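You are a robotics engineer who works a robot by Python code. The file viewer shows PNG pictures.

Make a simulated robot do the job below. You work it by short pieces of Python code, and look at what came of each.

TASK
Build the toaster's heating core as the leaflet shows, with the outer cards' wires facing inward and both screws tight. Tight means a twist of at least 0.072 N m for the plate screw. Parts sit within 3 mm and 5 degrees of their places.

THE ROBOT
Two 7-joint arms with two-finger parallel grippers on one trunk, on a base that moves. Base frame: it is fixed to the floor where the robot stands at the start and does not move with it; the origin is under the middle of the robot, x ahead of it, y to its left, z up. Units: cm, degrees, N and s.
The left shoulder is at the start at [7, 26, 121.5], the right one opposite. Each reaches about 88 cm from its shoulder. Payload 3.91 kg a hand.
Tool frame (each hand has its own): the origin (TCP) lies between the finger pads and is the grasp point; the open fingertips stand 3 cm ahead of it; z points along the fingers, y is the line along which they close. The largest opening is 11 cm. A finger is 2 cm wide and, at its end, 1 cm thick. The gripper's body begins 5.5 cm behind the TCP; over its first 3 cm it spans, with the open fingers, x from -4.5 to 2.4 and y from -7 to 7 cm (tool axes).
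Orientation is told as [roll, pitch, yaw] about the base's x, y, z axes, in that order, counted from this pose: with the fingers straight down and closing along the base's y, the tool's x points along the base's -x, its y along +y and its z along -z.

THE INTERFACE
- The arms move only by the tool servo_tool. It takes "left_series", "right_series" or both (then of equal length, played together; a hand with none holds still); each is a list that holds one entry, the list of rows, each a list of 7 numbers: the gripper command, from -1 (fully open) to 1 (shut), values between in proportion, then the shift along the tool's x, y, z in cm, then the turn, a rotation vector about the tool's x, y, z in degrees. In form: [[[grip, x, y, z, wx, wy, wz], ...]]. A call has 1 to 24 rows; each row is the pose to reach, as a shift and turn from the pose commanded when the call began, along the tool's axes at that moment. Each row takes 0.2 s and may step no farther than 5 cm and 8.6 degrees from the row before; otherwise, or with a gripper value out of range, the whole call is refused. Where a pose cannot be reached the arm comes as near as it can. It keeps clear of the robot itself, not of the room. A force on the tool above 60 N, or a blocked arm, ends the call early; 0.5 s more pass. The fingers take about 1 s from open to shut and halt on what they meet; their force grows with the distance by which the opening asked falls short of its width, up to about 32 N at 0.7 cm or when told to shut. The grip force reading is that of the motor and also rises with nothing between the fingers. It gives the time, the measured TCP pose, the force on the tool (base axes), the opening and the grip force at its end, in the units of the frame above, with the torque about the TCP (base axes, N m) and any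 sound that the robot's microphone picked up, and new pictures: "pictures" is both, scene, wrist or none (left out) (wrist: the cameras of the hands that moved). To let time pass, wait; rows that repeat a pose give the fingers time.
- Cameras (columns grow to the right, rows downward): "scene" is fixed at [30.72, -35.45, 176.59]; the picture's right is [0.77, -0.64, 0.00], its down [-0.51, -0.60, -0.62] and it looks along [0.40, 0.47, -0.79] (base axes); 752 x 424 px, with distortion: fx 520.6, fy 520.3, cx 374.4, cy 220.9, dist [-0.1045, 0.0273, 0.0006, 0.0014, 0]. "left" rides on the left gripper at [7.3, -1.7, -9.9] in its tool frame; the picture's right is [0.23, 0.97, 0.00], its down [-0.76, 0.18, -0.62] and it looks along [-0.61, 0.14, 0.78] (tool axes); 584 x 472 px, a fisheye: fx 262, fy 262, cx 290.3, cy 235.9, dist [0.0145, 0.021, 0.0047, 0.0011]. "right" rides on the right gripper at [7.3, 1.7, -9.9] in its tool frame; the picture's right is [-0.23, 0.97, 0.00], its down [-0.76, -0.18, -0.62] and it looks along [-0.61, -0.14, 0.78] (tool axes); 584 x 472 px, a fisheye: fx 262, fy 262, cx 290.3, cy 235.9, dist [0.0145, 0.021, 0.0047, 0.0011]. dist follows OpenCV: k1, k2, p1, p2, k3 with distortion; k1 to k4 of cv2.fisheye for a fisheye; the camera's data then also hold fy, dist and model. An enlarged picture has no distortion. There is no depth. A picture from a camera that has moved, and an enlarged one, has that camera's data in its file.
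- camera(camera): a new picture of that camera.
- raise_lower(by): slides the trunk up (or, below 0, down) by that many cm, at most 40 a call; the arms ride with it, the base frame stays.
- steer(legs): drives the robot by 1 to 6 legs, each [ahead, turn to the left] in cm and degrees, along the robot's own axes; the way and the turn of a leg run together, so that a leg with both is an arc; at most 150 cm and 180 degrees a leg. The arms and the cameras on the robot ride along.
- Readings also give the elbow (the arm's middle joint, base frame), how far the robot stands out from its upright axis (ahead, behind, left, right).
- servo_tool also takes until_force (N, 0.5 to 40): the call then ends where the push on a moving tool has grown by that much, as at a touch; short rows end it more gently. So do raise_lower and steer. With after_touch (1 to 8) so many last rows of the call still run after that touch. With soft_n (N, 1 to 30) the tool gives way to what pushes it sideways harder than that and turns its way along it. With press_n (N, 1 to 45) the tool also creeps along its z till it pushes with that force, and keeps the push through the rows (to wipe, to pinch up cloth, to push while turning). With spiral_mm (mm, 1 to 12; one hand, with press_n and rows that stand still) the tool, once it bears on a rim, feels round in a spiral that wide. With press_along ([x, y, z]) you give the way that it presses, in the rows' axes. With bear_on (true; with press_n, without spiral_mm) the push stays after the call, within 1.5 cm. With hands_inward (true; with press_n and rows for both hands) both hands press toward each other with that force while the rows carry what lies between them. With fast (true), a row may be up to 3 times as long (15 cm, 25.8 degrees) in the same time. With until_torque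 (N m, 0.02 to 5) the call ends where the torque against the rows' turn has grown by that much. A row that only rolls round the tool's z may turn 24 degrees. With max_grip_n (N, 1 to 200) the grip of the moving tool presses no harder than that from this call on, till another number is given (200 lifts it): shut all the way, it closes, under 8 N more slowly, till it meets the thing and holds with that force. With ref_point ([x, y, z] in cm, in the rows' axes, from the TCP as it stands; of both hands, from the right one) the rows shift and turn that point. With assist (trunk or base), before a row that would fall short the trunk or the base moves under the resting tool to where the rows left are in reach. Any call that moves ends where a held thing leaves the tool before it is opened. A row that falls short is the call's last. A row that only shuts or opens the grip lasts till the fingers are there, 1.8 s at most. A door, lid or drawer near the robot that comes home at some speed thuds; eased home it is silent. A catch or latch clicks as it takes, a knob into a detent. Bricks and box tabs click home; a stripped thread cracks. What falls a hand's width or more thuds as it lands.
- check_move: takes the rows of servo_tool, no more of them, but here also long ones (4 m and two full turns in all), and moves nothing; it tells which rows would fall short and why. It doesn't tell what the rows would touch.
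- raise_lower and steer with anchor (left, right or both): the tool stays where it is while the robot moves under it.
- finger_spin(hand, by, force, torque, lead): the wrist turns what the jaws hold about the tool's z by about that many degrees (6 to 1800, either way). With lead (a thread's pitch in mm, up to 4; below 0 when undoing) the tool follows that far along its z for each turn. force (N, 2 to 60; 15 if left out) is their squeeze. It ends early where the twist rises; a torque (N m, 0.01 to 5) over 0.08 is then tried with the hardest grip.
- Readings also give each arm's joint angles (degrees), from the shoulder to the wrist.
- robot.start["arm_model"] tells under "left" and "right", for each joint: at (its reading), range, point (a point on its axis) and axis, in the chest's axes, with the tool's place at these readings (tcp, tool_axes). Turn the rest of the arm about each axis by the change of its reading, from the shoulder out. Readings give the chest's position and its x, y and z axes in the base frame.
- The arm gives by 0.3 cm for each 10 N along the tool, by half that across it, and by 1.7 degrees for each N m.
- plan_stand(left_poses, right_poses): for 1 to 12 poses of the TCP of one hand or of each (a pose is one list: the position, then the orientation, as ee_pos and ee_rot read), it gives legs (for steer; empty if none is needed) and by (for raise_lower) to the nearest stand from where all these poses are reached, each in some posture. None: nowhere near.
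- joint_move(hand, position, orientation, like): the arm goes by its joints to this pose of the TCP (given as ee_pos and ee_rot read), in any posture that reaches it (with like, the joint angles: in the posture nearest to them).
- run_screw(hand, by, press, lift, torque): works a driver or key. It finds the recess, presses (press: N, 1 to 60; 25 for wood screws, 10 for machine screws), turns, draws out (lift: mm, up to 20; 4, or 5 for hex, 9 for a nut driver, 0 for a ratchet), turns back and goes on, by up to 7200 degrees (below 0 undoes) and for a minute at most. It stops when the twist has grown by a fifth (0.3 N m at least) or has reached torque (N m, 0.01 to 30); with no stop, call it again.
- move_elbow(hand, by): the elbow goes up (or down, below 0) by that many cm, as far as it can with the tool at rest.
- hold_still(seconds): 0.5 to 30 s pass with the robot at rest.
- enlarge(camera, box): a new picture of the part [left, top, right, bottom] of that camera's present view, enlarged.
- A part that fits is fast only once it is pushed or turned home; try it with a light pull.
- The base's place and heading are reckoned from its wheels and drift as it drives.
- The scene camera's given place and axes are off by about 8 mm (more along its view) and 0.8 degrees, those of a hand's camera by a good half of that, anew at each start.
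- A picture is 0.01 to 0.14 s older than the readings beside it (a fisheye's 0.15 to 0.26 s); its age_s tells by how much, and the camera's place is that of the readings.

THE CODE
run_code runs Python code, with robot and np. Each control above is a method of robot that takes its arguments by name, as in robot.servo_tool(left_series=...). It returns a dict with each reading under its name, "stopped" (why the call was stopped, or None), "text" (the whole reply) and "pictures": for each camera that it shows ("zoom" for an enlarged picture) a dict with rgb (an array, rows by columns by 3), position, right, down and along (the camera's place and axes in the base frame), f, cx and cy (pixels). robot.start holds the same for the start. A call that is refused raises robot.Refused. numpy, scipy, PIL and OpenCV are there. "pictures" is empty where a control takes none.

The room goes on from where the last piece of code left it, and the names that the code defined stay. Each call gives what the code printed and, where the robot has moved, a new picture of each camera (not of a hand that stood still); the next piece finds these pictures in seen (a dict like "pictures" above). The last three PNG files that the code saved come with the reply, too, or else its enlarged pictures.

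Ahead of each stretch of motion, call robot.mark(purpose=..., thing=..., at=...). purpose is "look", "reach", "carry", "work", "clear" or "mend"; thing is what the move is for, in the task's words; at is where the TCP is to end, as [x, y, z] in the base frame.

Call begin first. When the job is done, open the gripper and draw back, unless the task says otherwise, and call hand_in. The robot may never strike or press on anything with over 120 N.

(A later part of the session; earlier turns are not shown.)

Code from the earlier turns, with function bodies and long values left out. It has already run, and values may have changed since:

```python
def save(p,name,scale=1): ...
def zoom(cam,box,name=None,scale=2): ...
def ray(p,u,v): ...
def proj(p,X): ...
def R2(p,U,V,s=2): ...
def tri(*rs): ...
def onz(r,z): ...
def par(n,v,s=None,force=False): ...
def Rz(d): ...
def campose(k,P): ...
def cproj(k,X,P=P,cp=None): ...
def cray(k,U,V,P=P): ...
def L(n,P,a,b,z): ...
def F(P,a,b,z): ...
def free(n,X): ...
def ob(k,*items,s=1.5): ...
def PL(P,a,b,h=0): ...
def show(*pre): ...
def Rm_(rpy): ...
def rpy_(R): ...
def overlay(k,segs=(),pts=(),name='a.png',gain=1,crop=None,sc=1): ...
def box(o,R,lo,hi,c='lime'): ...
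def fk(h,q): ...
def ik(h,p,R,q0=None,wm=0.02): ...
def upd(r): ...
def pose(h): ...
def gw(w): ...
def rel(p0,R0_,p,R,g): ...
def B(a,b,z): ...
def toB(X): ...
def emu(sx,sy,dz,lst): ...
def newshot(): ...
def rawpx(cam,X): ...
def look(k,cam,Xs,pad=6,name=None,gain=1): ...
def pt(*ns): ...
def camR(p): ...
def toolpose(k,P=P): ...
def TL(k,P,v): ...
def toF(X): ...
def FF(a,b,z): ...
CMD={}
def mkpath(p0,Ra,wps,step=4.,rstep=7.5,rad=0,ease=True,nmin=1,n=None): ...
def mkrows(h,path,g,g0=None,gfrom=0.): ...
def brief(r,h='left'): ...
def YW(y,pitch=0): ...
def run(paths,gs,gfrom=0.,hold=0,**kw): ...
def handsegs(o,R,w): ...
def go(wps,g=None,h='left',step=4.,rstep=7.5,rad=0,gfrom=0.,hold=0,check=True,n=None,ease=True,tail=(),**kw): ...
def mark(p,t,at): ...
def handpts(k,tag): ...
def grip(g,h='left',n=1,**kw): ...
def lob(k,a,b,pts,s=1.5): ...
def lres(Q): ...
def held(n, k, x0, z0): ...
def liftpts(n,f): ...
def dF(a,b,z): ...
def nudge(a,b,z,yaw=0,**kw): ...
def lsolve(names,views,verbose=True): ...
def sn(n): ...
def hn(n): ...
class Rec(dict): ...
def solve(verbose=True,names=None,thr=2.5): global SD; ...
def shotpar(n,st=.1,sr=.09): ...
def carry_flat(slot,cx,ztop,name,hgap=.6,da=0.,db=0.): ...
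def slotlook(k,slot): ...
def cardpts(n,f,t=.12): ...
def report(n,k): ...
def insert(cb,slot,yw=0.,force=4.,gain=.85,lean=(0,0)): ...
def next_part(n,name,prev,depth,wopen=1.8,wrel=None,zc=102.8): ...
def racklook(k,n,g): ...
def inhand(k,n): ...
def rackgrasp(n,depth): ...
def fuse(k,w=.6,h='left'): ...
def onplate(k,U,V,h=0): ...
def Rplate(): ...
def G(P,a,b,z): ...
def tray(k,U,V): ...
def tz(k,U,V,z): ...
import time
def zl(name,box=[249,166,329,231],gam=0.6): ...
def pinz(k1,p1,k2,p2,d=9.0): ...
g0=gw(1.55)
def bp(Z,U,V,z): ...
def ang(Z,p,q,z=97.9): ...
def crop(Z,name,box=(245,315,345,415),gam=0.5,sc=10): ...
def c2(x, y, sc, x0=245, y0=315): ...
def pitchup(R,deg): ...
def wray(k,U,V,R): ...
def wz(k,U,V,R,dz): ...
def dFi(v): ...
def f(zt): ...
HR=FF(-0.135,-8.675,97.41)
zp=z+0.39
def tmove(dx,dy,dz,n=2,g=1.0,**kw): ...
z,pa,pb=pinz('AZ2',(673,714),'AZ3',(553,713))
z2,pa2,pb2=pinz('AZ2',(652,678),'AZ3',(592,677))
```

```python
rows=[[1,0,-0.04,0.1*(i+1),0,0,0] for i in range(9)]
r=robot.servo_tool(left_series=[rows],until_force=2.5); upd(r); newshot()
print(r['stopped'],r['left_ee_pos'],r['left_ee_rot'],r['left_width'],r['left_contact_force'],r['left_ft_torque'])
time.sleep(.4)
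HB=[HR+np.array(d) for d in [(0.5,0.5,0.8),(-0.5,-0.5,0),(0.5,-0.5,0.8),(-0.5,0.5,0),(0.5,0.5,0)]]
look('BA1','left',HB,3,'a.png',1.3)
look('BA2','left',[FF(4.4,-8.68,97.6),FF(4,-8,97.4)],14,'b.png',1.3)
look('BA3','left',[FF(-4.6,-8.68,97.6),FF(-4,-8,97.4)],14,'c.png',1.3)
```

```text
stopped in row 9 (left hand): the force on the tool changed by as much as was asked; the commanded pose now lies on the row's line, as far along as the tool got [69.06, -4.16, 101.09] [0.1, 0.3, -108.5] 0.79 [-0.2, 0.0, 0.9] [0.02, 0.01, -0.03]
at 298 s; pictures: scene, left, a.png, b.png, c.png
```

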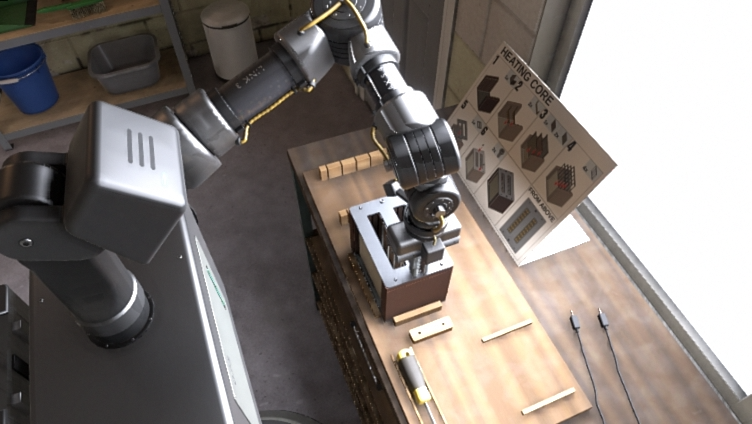

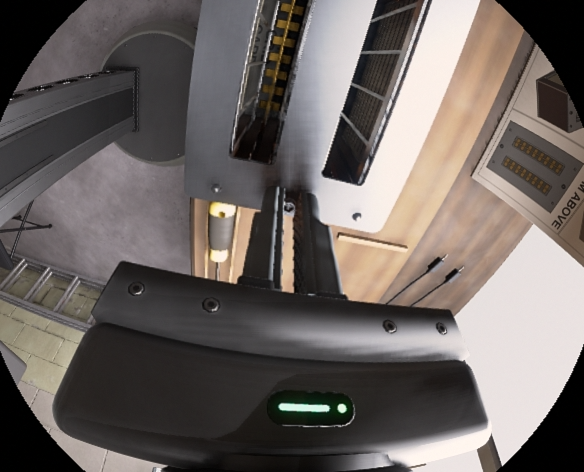

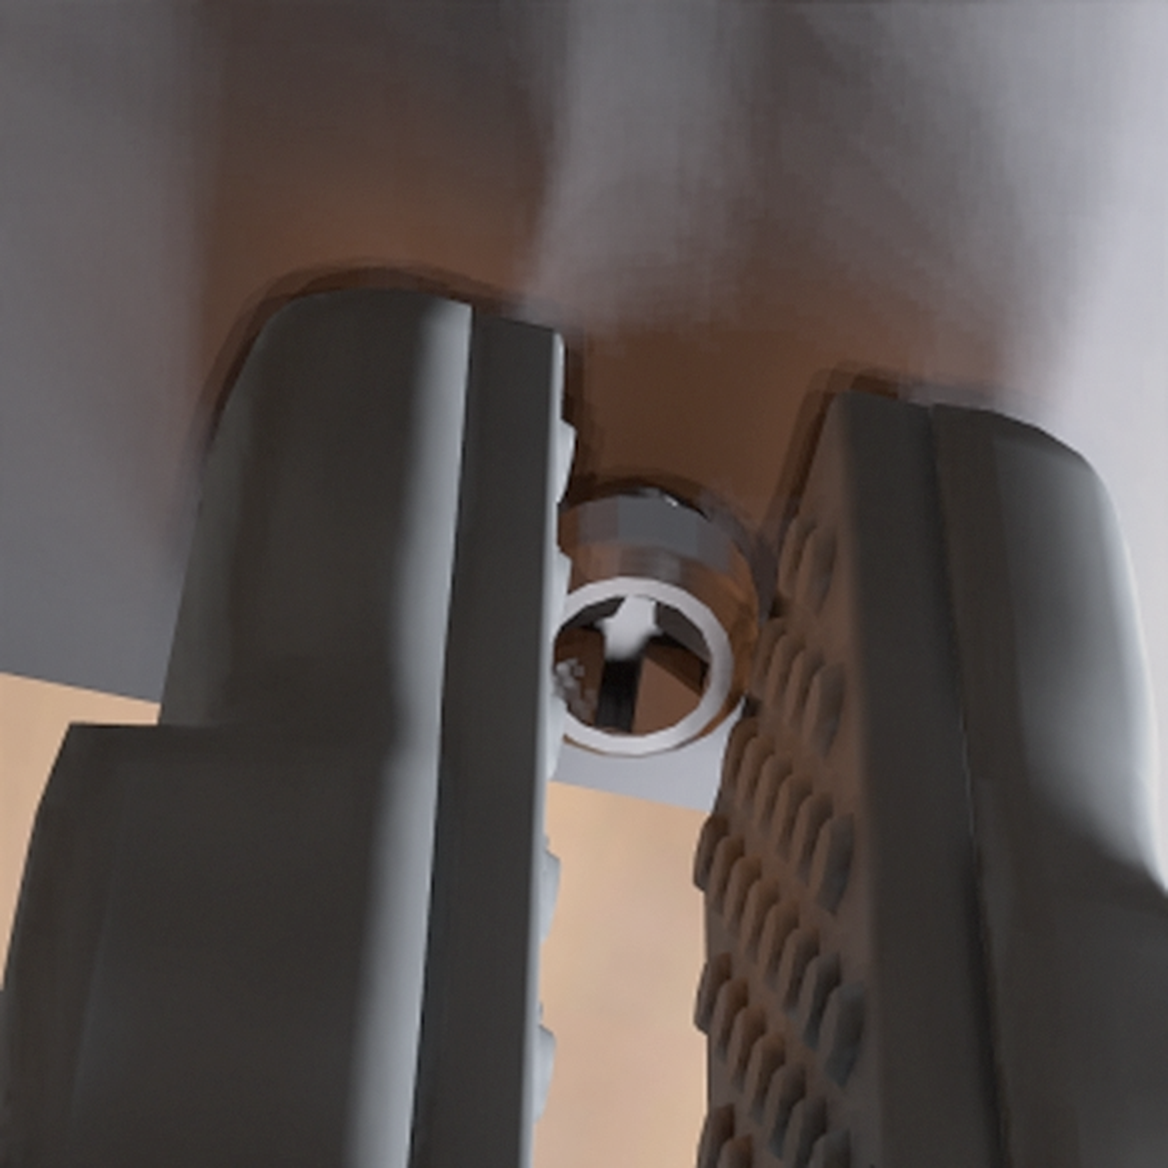

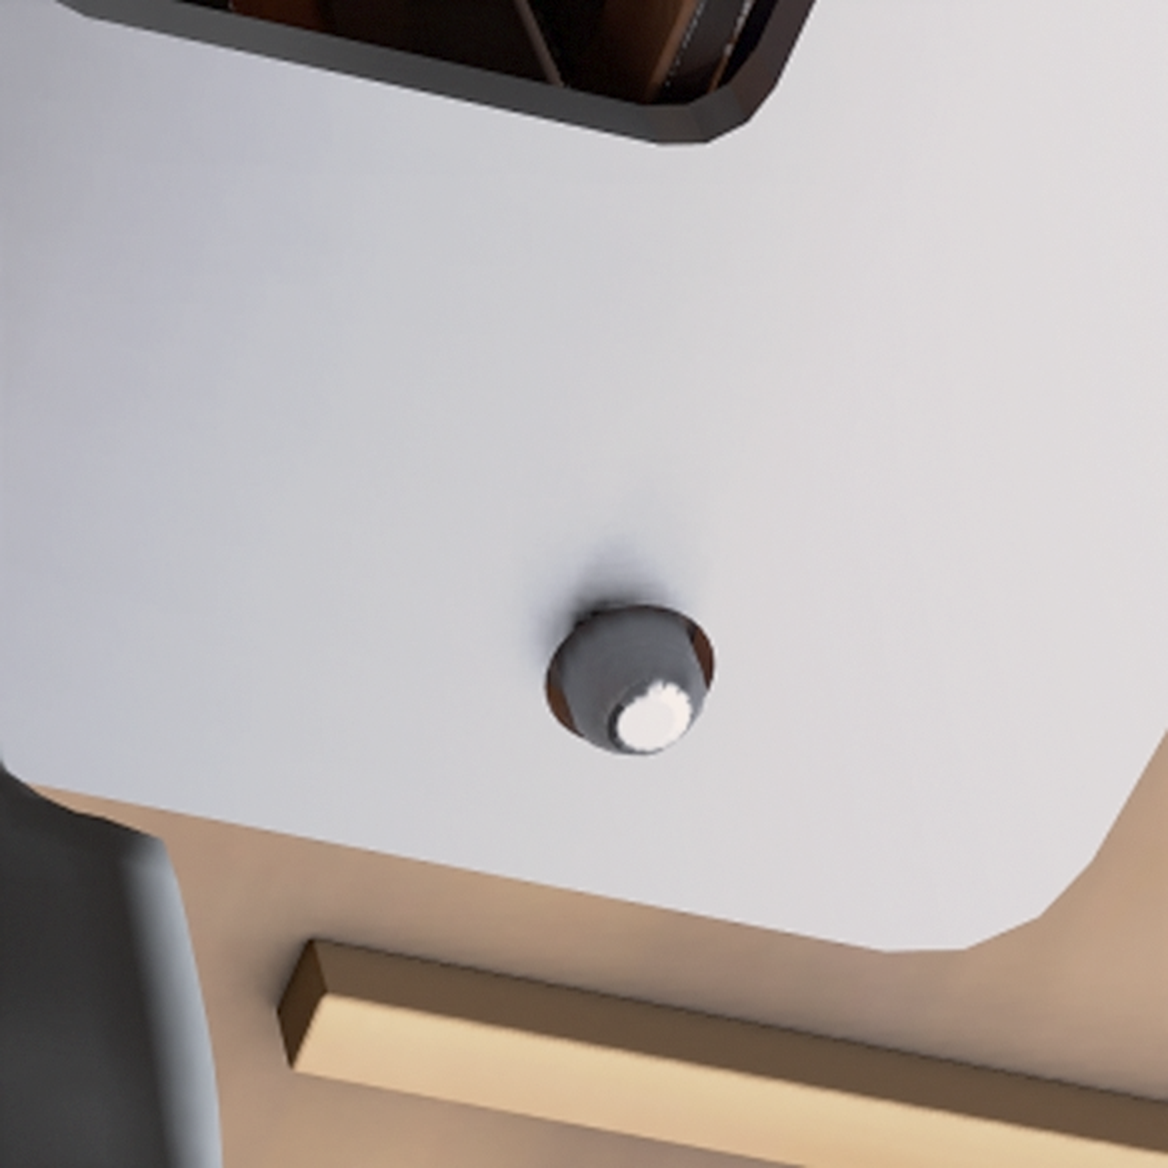

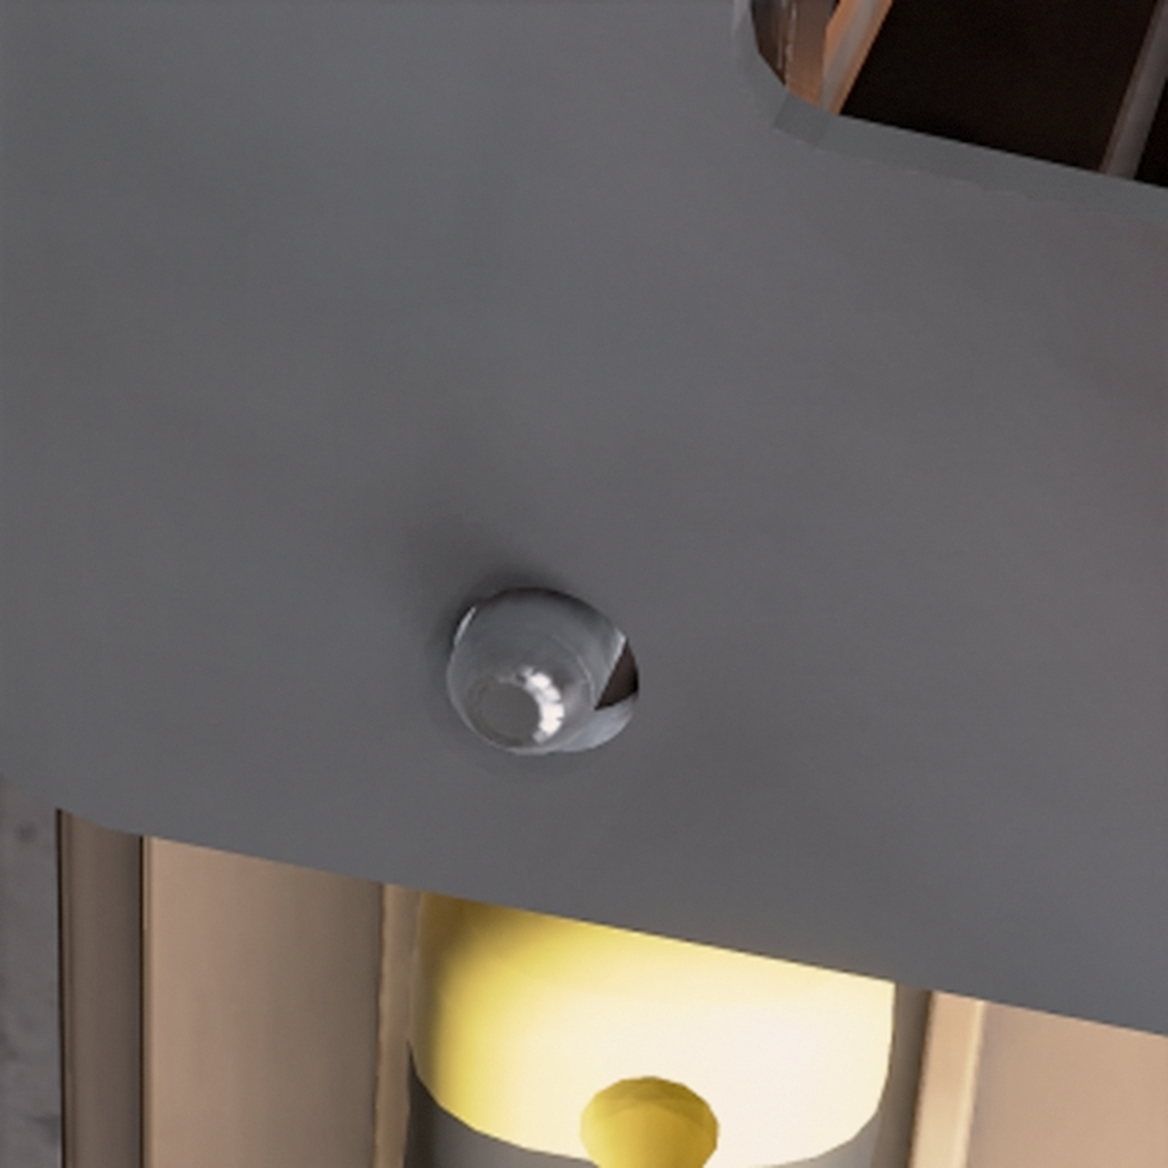

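```python
z,pa,pb=pinz('BA2',(651,722),'BA3',(503,710)); print('pins',z,(pa+pb)/2,'head',tz('BA1',634,667,2.72))
assert 3.1<z<3.3
robot.mark(purpose='work',thing='right plate screw',at=[69.05,-4.15,100.65])
r=robot.finger_spin(hand='left',by=1080,force=15,lead=0.85)
print(r['stopped'])
print('\n'.join(l for l in r['text'].split('\n') if not l.startswith('right') and not l.startswith('chest')))
upd(r); newshot()
time.sleep(.4)
look('BB1','left',HB,3,'a.png',1.3)
look('BB2','left',[FF(4.4,-8.68,97.6),FF(4,-8,97.4)],14,'b.png',1.3)
look('BB3','left',[FF(-4.6,-8.68,97.6),FF(-4,-8,97.4)],14,'c.png',1.3)
```

```text
pins 3.0452885142153696 [-0.041 -0.032  3.045] head [-0.081 -0.001  2.72 ]
Traceback (most recent call last):
  File "code107", line 2, in <module>
    assert 3.1<z<3.3
           ^^^^^^^^^
AssertionError
at 298 s; pictures: none, as the robot has not moved
```

```python
robot.mark(purpose='work',thing='right plate screw',at=[69.05,-4.15,100.7])
r=robot.finger_spin(hand='left',by=1080,force=15,lead=0.65)
print(r['stopped'])
print('\n'.join(l for l in r['text'].split('\n') if not l.startswith('right') and not l.startswith('chest')))
upd(r); newshot()
time.sleep(.4)
look('BB1','left',HB,3,'a.png',1.3)
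look('BB2','left',[FF(4.4,-8.68,97.6),FF(4,-8,97.4)],14,'b.png',1.3)
look('BB3','left',[FF(-4.6,-8.68,97.6),FF(-4,-8,97.4)],14,'c.png',1.3)
```

```text
None
time_s: 353.0
left_ee_pos: [69.11, -4.2, 100.74]
left_ee_rot: [-0.8, -0.1, 70.6]
left_contact_force: [0.1, 0.2, -0.1]
left_mean force: [0.15, -0.19, -0.02]
left_ft_torque: [-0.02, 0.01, 0.0]
left_width: 1.48
left_grip_force: 0.0
left_joint angles: [101.8, 18.7, -95.7, 115.2, -83.7, 8.5, -84.7]
left_elbow: [74.48, 18.76, 129.41]
trunk travel left (down, up): [-73.4, 20.6]
robot x, y, heading: [21.93, -1.47, -18.2]
stands out: [51.1, 28.4, 41.1, 65.3]
fingers rolled: 1080.0
strokes: 7
at 353 s; pictures: scene, left, a.png, b.png, c.png
```

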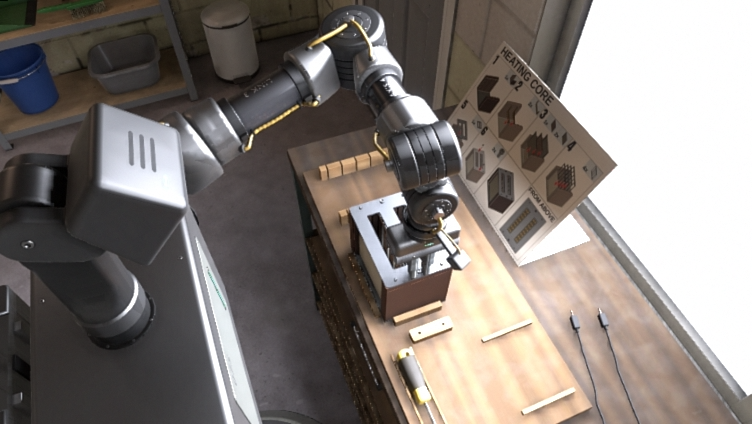

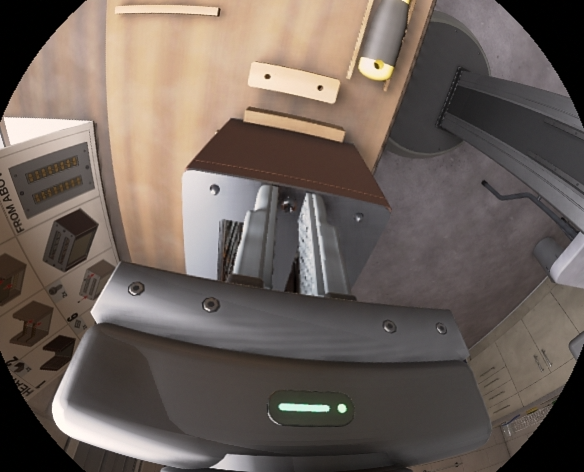

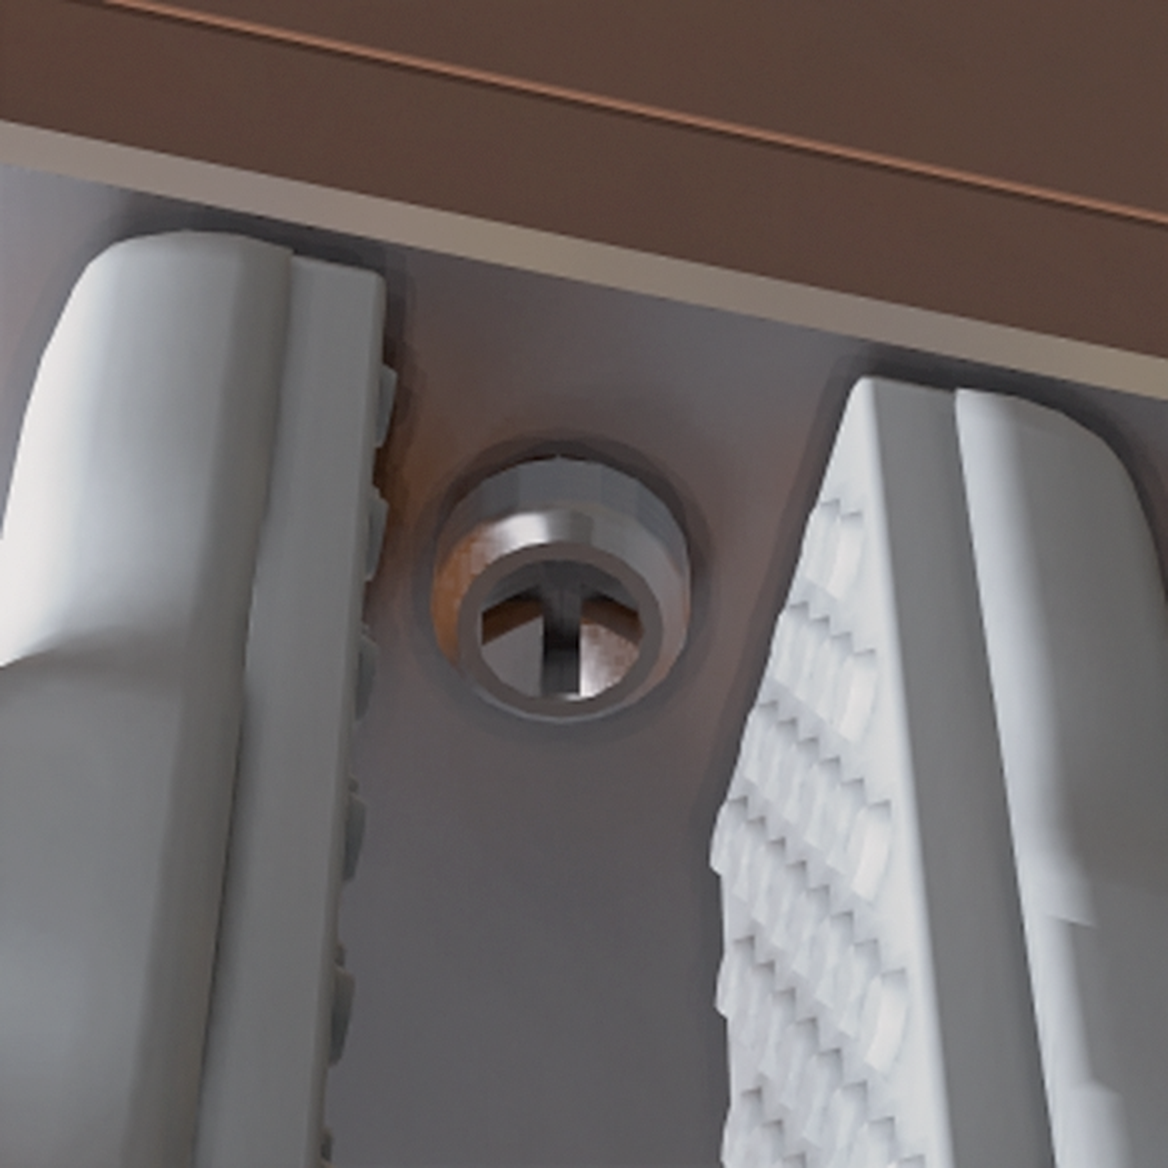

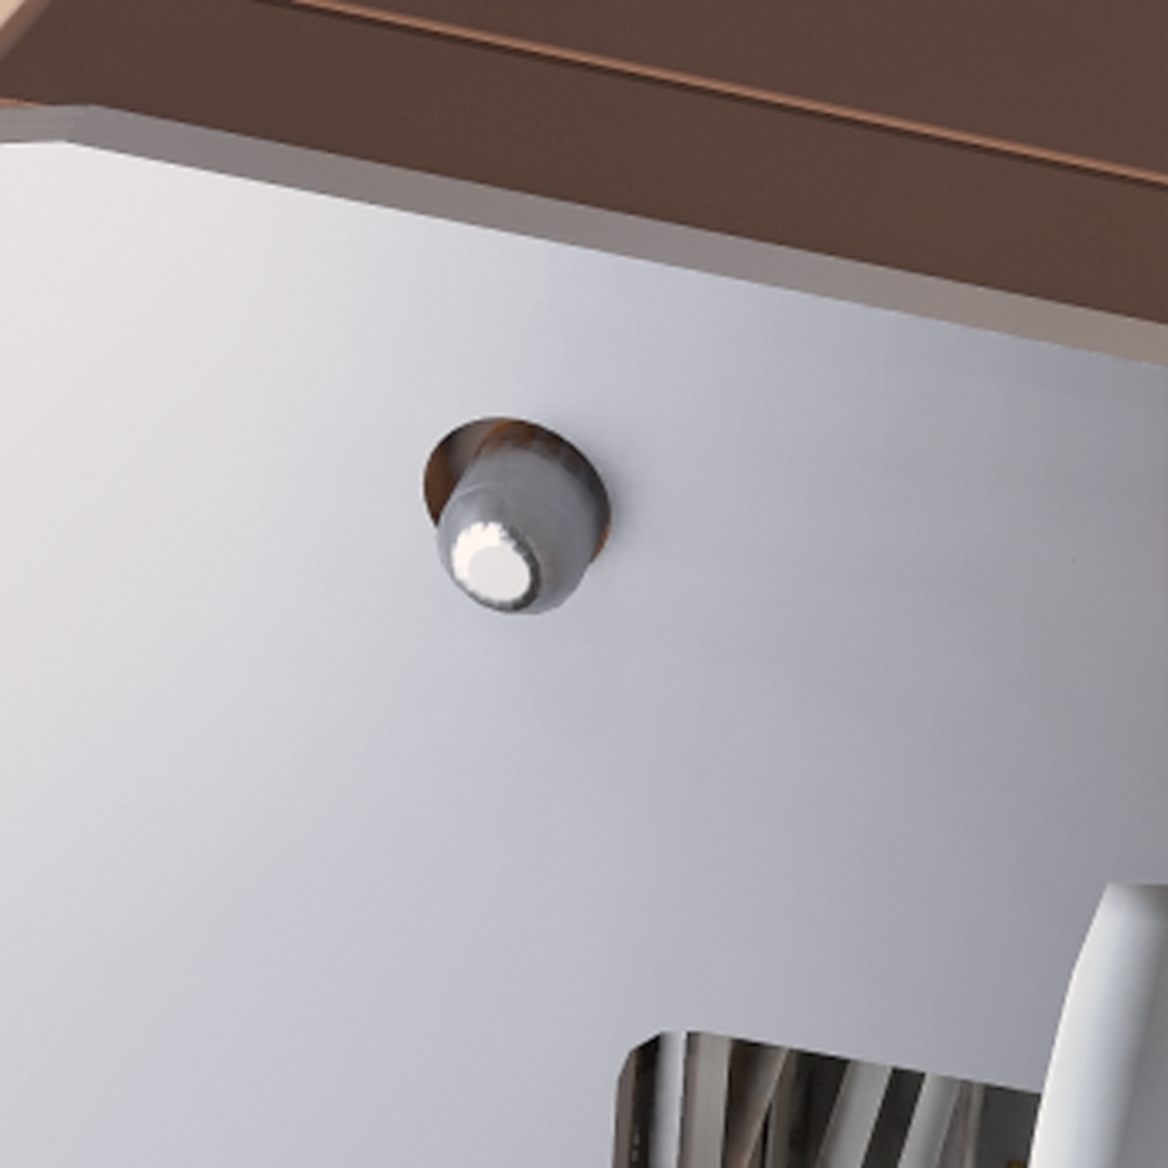

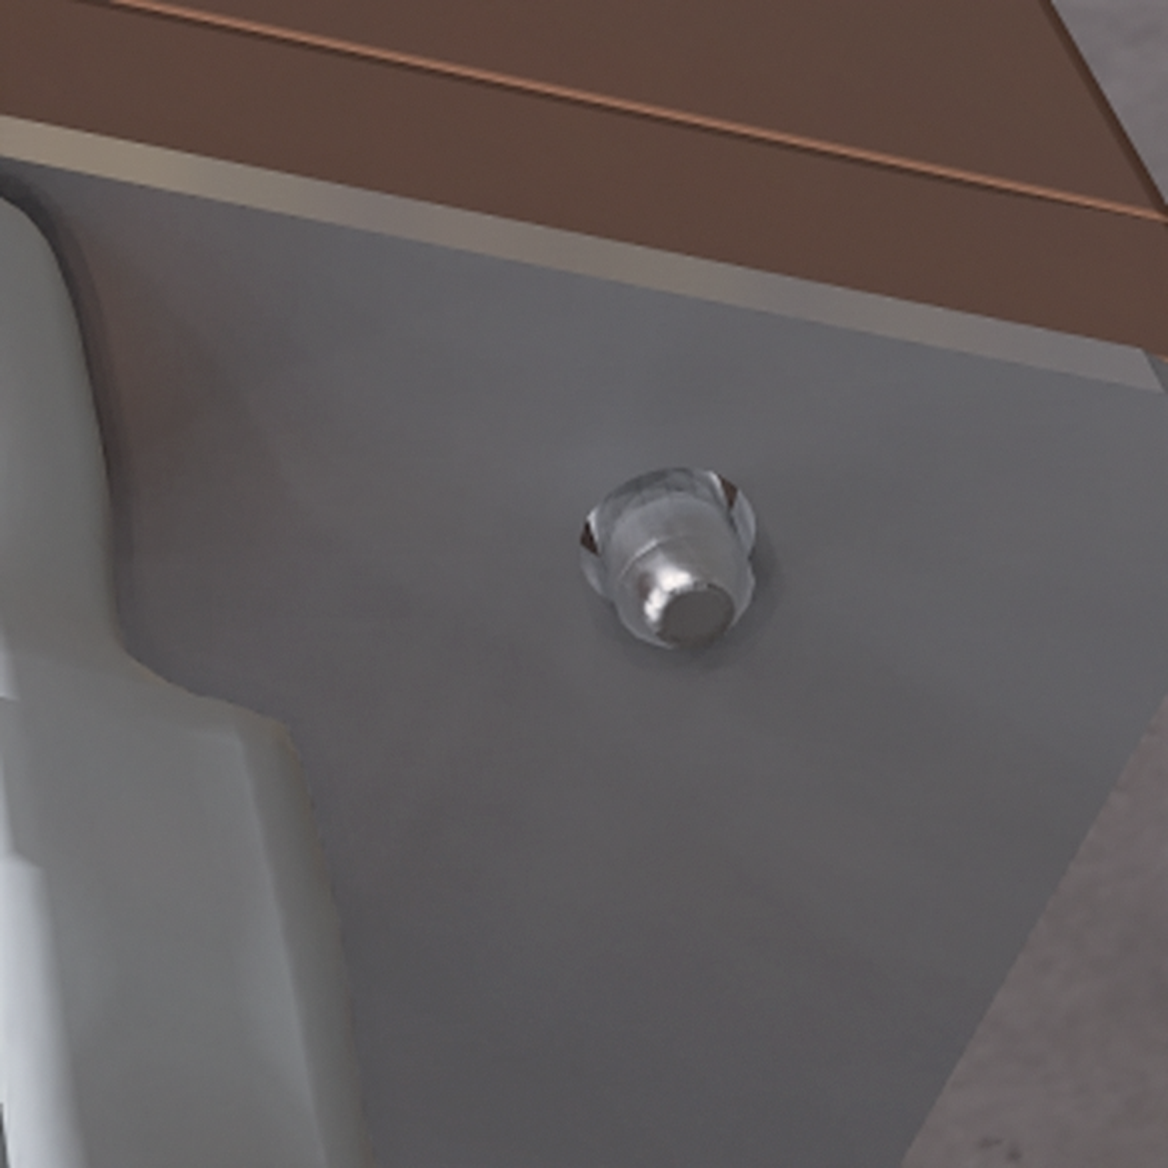

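```python
z,pa,pb=pinz('BB2',(496,571),'BB3',(696,614)); m=(pa+pb)/2; print('pins',z,m)
print(pinz('BB2',(517,504),'BB3',(668,541)))
for zz in (2.55,2.6,2.65,2.7,2.75): print('head',tz('BB1',562,631,zz))
```

```text
pins 2.754758897152339 [0.01  0.008 2.755]
(3.172845530716025, array([ 0.009, -4.52 ,  3.173]), array([0.064, 4.48 , 3.173]))
head [ 0.032 -0.013  2.55 ]
head [ 0.001 -0.006  2.6  ]
head [-0.03   0.001  2.65 ]
head [-0.061  0.008  2.7  ]
head [-0.092  0.015  2.75 ]
at 353 s; pictures: none, as the robot has not moved
```

```python
robot.mark(purpose='work',thing='right plate screw',at=[69.05,-4.15,100.6])
r=robot.finger_spin(hand='left',by=800,force=40,lead=0.2,torque=0.1)
print(r['stopped'])
print('\n'.join(l for l in r['text'].split('\n') if not l.startswith('right') and not l.startswith('chest')))
upd(r); newshot()
time.sleep(.4)
look('BC1','left',HB,3,'a.png',1.3)
look('BC2','left',[FF(4.4,-8.68,97.6),FF(4,-8,97.4)],14,'b.png',1.3)
look('BC3','left',[FF(-4.6,-8.68,97.6),FF(-4,-8,97.4)],14,'c.png',1.3)
```

```text
None
time_s: 417.2
left_ee_pos: [69.08, -4.27, 100.57]
left_ee_rot: [-0.4, -0.1, 76.4]
left_contact_force: [1.0, 0.2, 0.6]
left_mean force: [0.27, -0.26, 0.66]
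left_ft_torque: [-0.02, 0.03, -0.01]
left_width: 1.46
left_grip_force: 0.1
left_joint angles: [101.8, 18.5, -96.0, 114.8, -83.4, 8.9, -79.3]
left_elbow: [74.2, 18.88, 129.48]
trunk travel left (down, up): [-73.2, 20.8]
robot x, y, heading: [21.93, -1.47, -18.2]
stands out: [51.2, 28.4, 41.1, 65.4]
fingers rolled: 711.0
strokes: 9
at 417 s; pictures: scene, left, a.png, b.png, c.png
```

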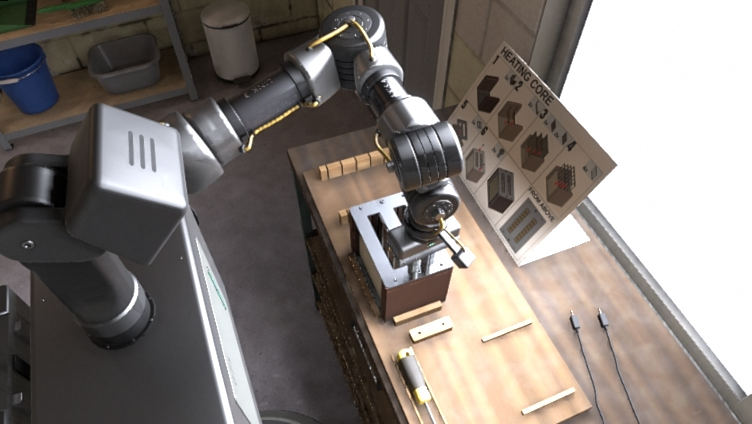

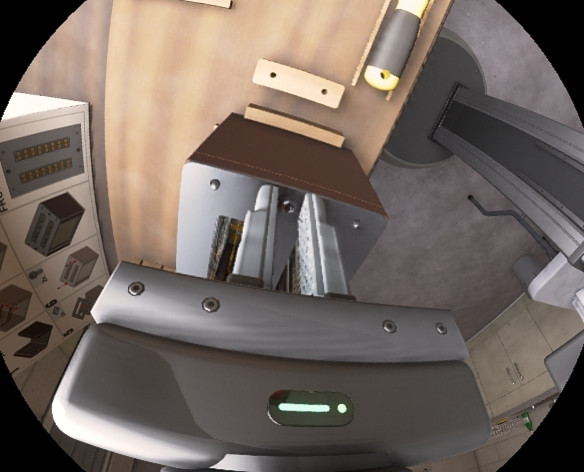

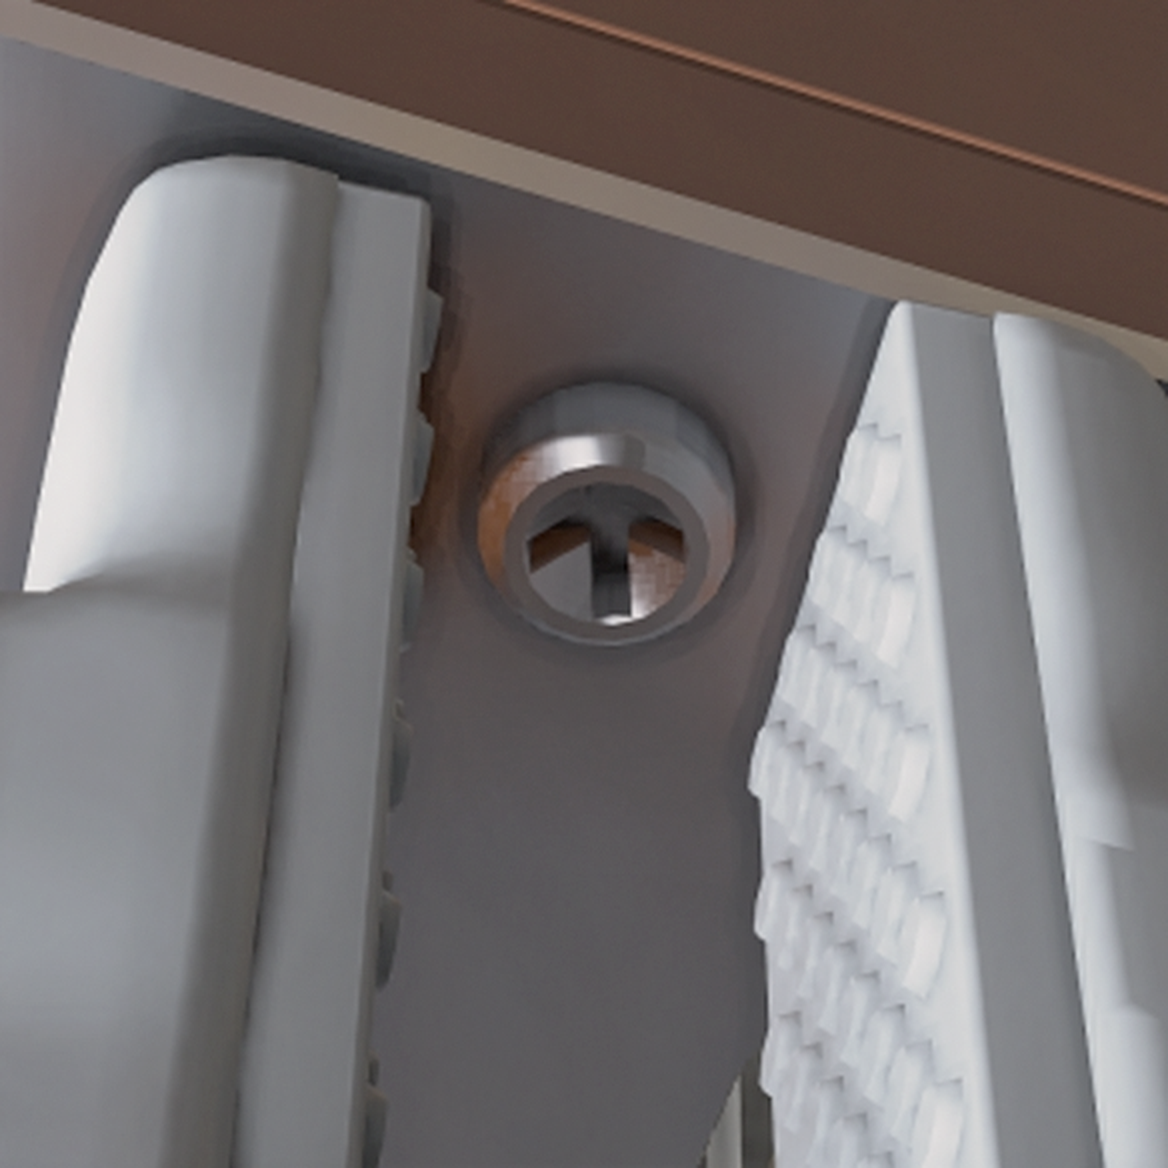

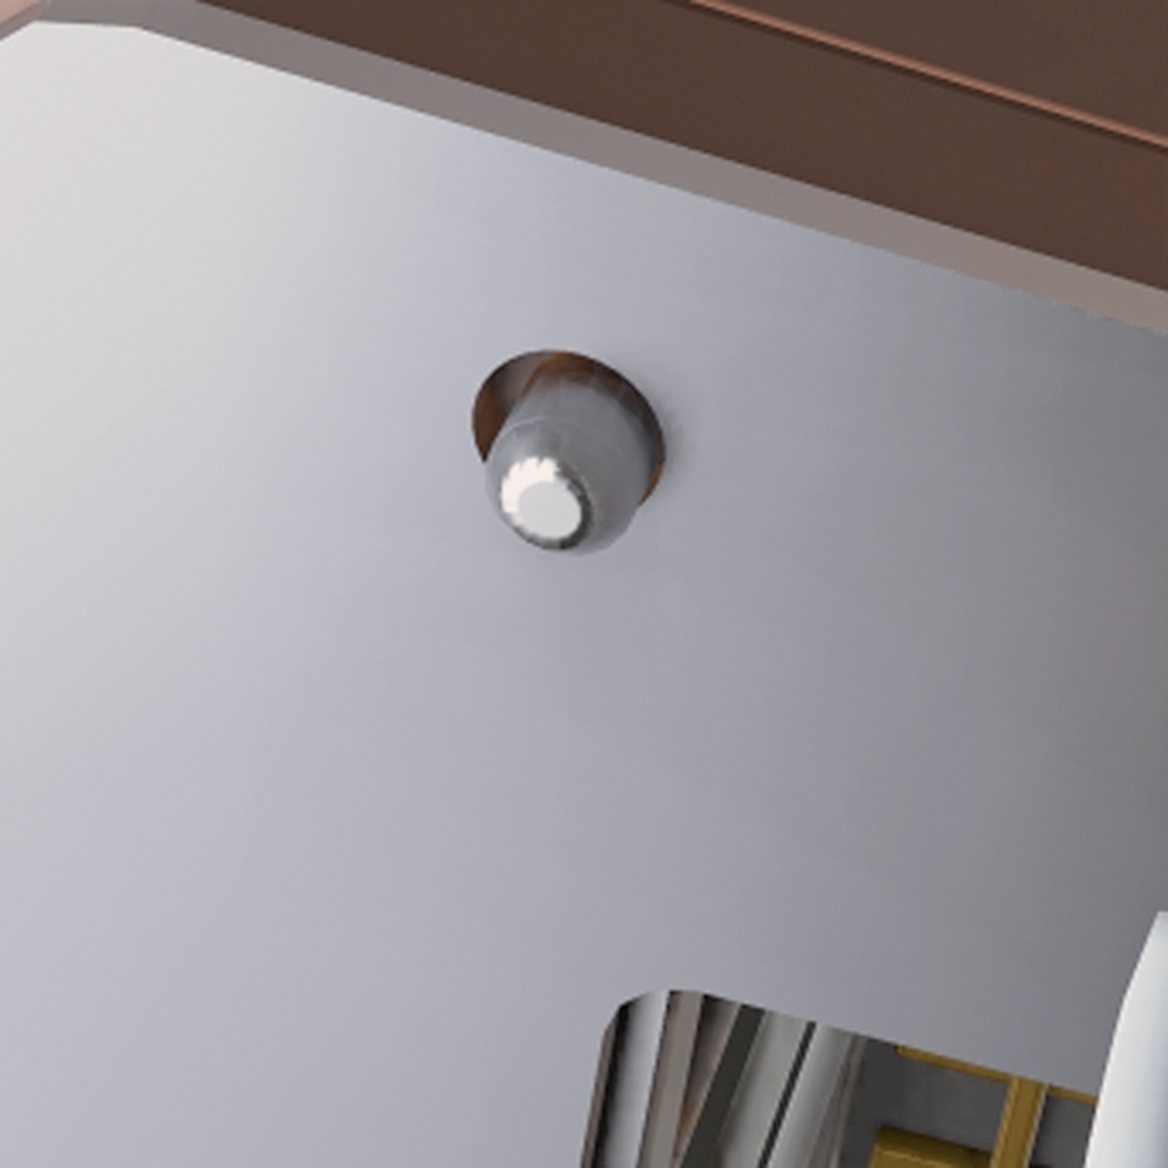

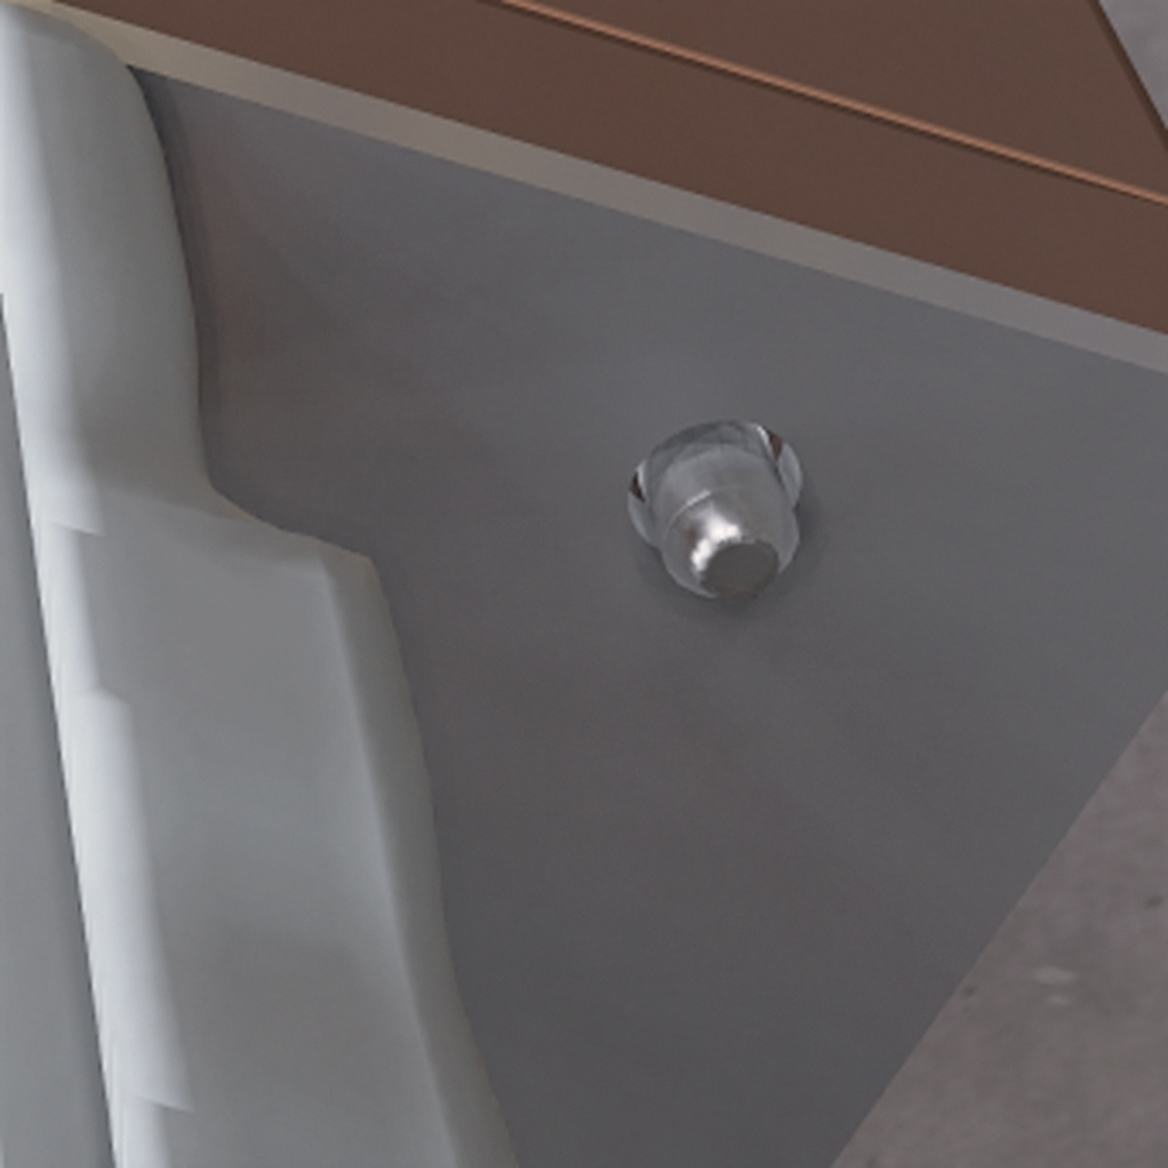

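```python
z,pa,pb=pinz('BC2',(548,511),'BC3',(738,568)); m=(pa+pb)/2; print('pins',z,m)
print(pinz('BC2',(569,439),'BC3',(715,494)))
for zz in (2.55,2.6,2.65,2.7,2.75): print('head',tz('BC1',607,555,zz))
print(r['text'][-200:]); print([k for k in r if k.startswith('left') or ' ' in k])
```

```text
pins 2.655580961663268 [-0.031  0.015  2.656]
(3.0486076091744563, array([ 0.437, -4.491,  3.049]), array([-0.394,  4.47 ,  3.049]))
head [ 0.035 -0.003  2.55 ]
head [0.004 0.004 2.6  ]
head [-0.027  0.011  2.65 ]
head [-0.058  0.018  2.7  ]
head [-0.089  0.025  2.75 ]
]
stands out: [51.2, 28.4, 41.1, 65.4]
chest position: [22.14, -1.17, 122.2]
chest axes: [[0.9502, -0.3116, -0.0002], [0.3116, 0.9502, 0.0001], [0.0001, -0.0002, 1.0]]
fingers rolled: 711.0
strokes: 9
['left_ee_pos', 'left_ee_rot', 'left_contact_force', 'left_mean force', 'left_ft_torque', 'left_width', 'left_grip_force', 'left_joint angles', 'left_elbow', 'right_mean force', 'right_joint angles', 'trunk travel left (down, up)', 'robot x, y, heading', 'stands out', 'chest position', 'chest axes', 'fingers rolled']
at 417 s; pictures: none, as the robot has not moved
```

```python
robot.mark(purpose='work',thing='right plate screw',at=[69.05,-4.15,100.65])
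rows=[[g0,0,0,-0.12,0,0,0],[1,0,0,-0.12,0,0,0]]
r=robot.servo_tool(left_series=[rows],max_grip_n=200); upd(r); newshot()
print(r['stopped'],r['left_ee_pos'],r['left_ee_rot'],r['left_width'],r['left_grip_force'],r['left_contact_force'],r['left_ft_torque'])
time.sleep(.4)
Zd=zl('a.png')
look('BD2','left',[FF(4.4,-8.68,97.6),FF(4,-8,97.4)],14,'b.png',1.3)
look('BD3','left',[FF(-4.6,-8.68,97.6),FF(-4,-8,97.4)],14,'c.png',1.3)
```

```text
None [69.01, -4.42, 100.72] [-0.4, -0.2, 76.4] 0.75 32.1 [0.3, 0.2, -0.7] [0.03, 0.02, 0.0]
at 418 s; pictures: scene, left, a.png, b.png, c.png
```

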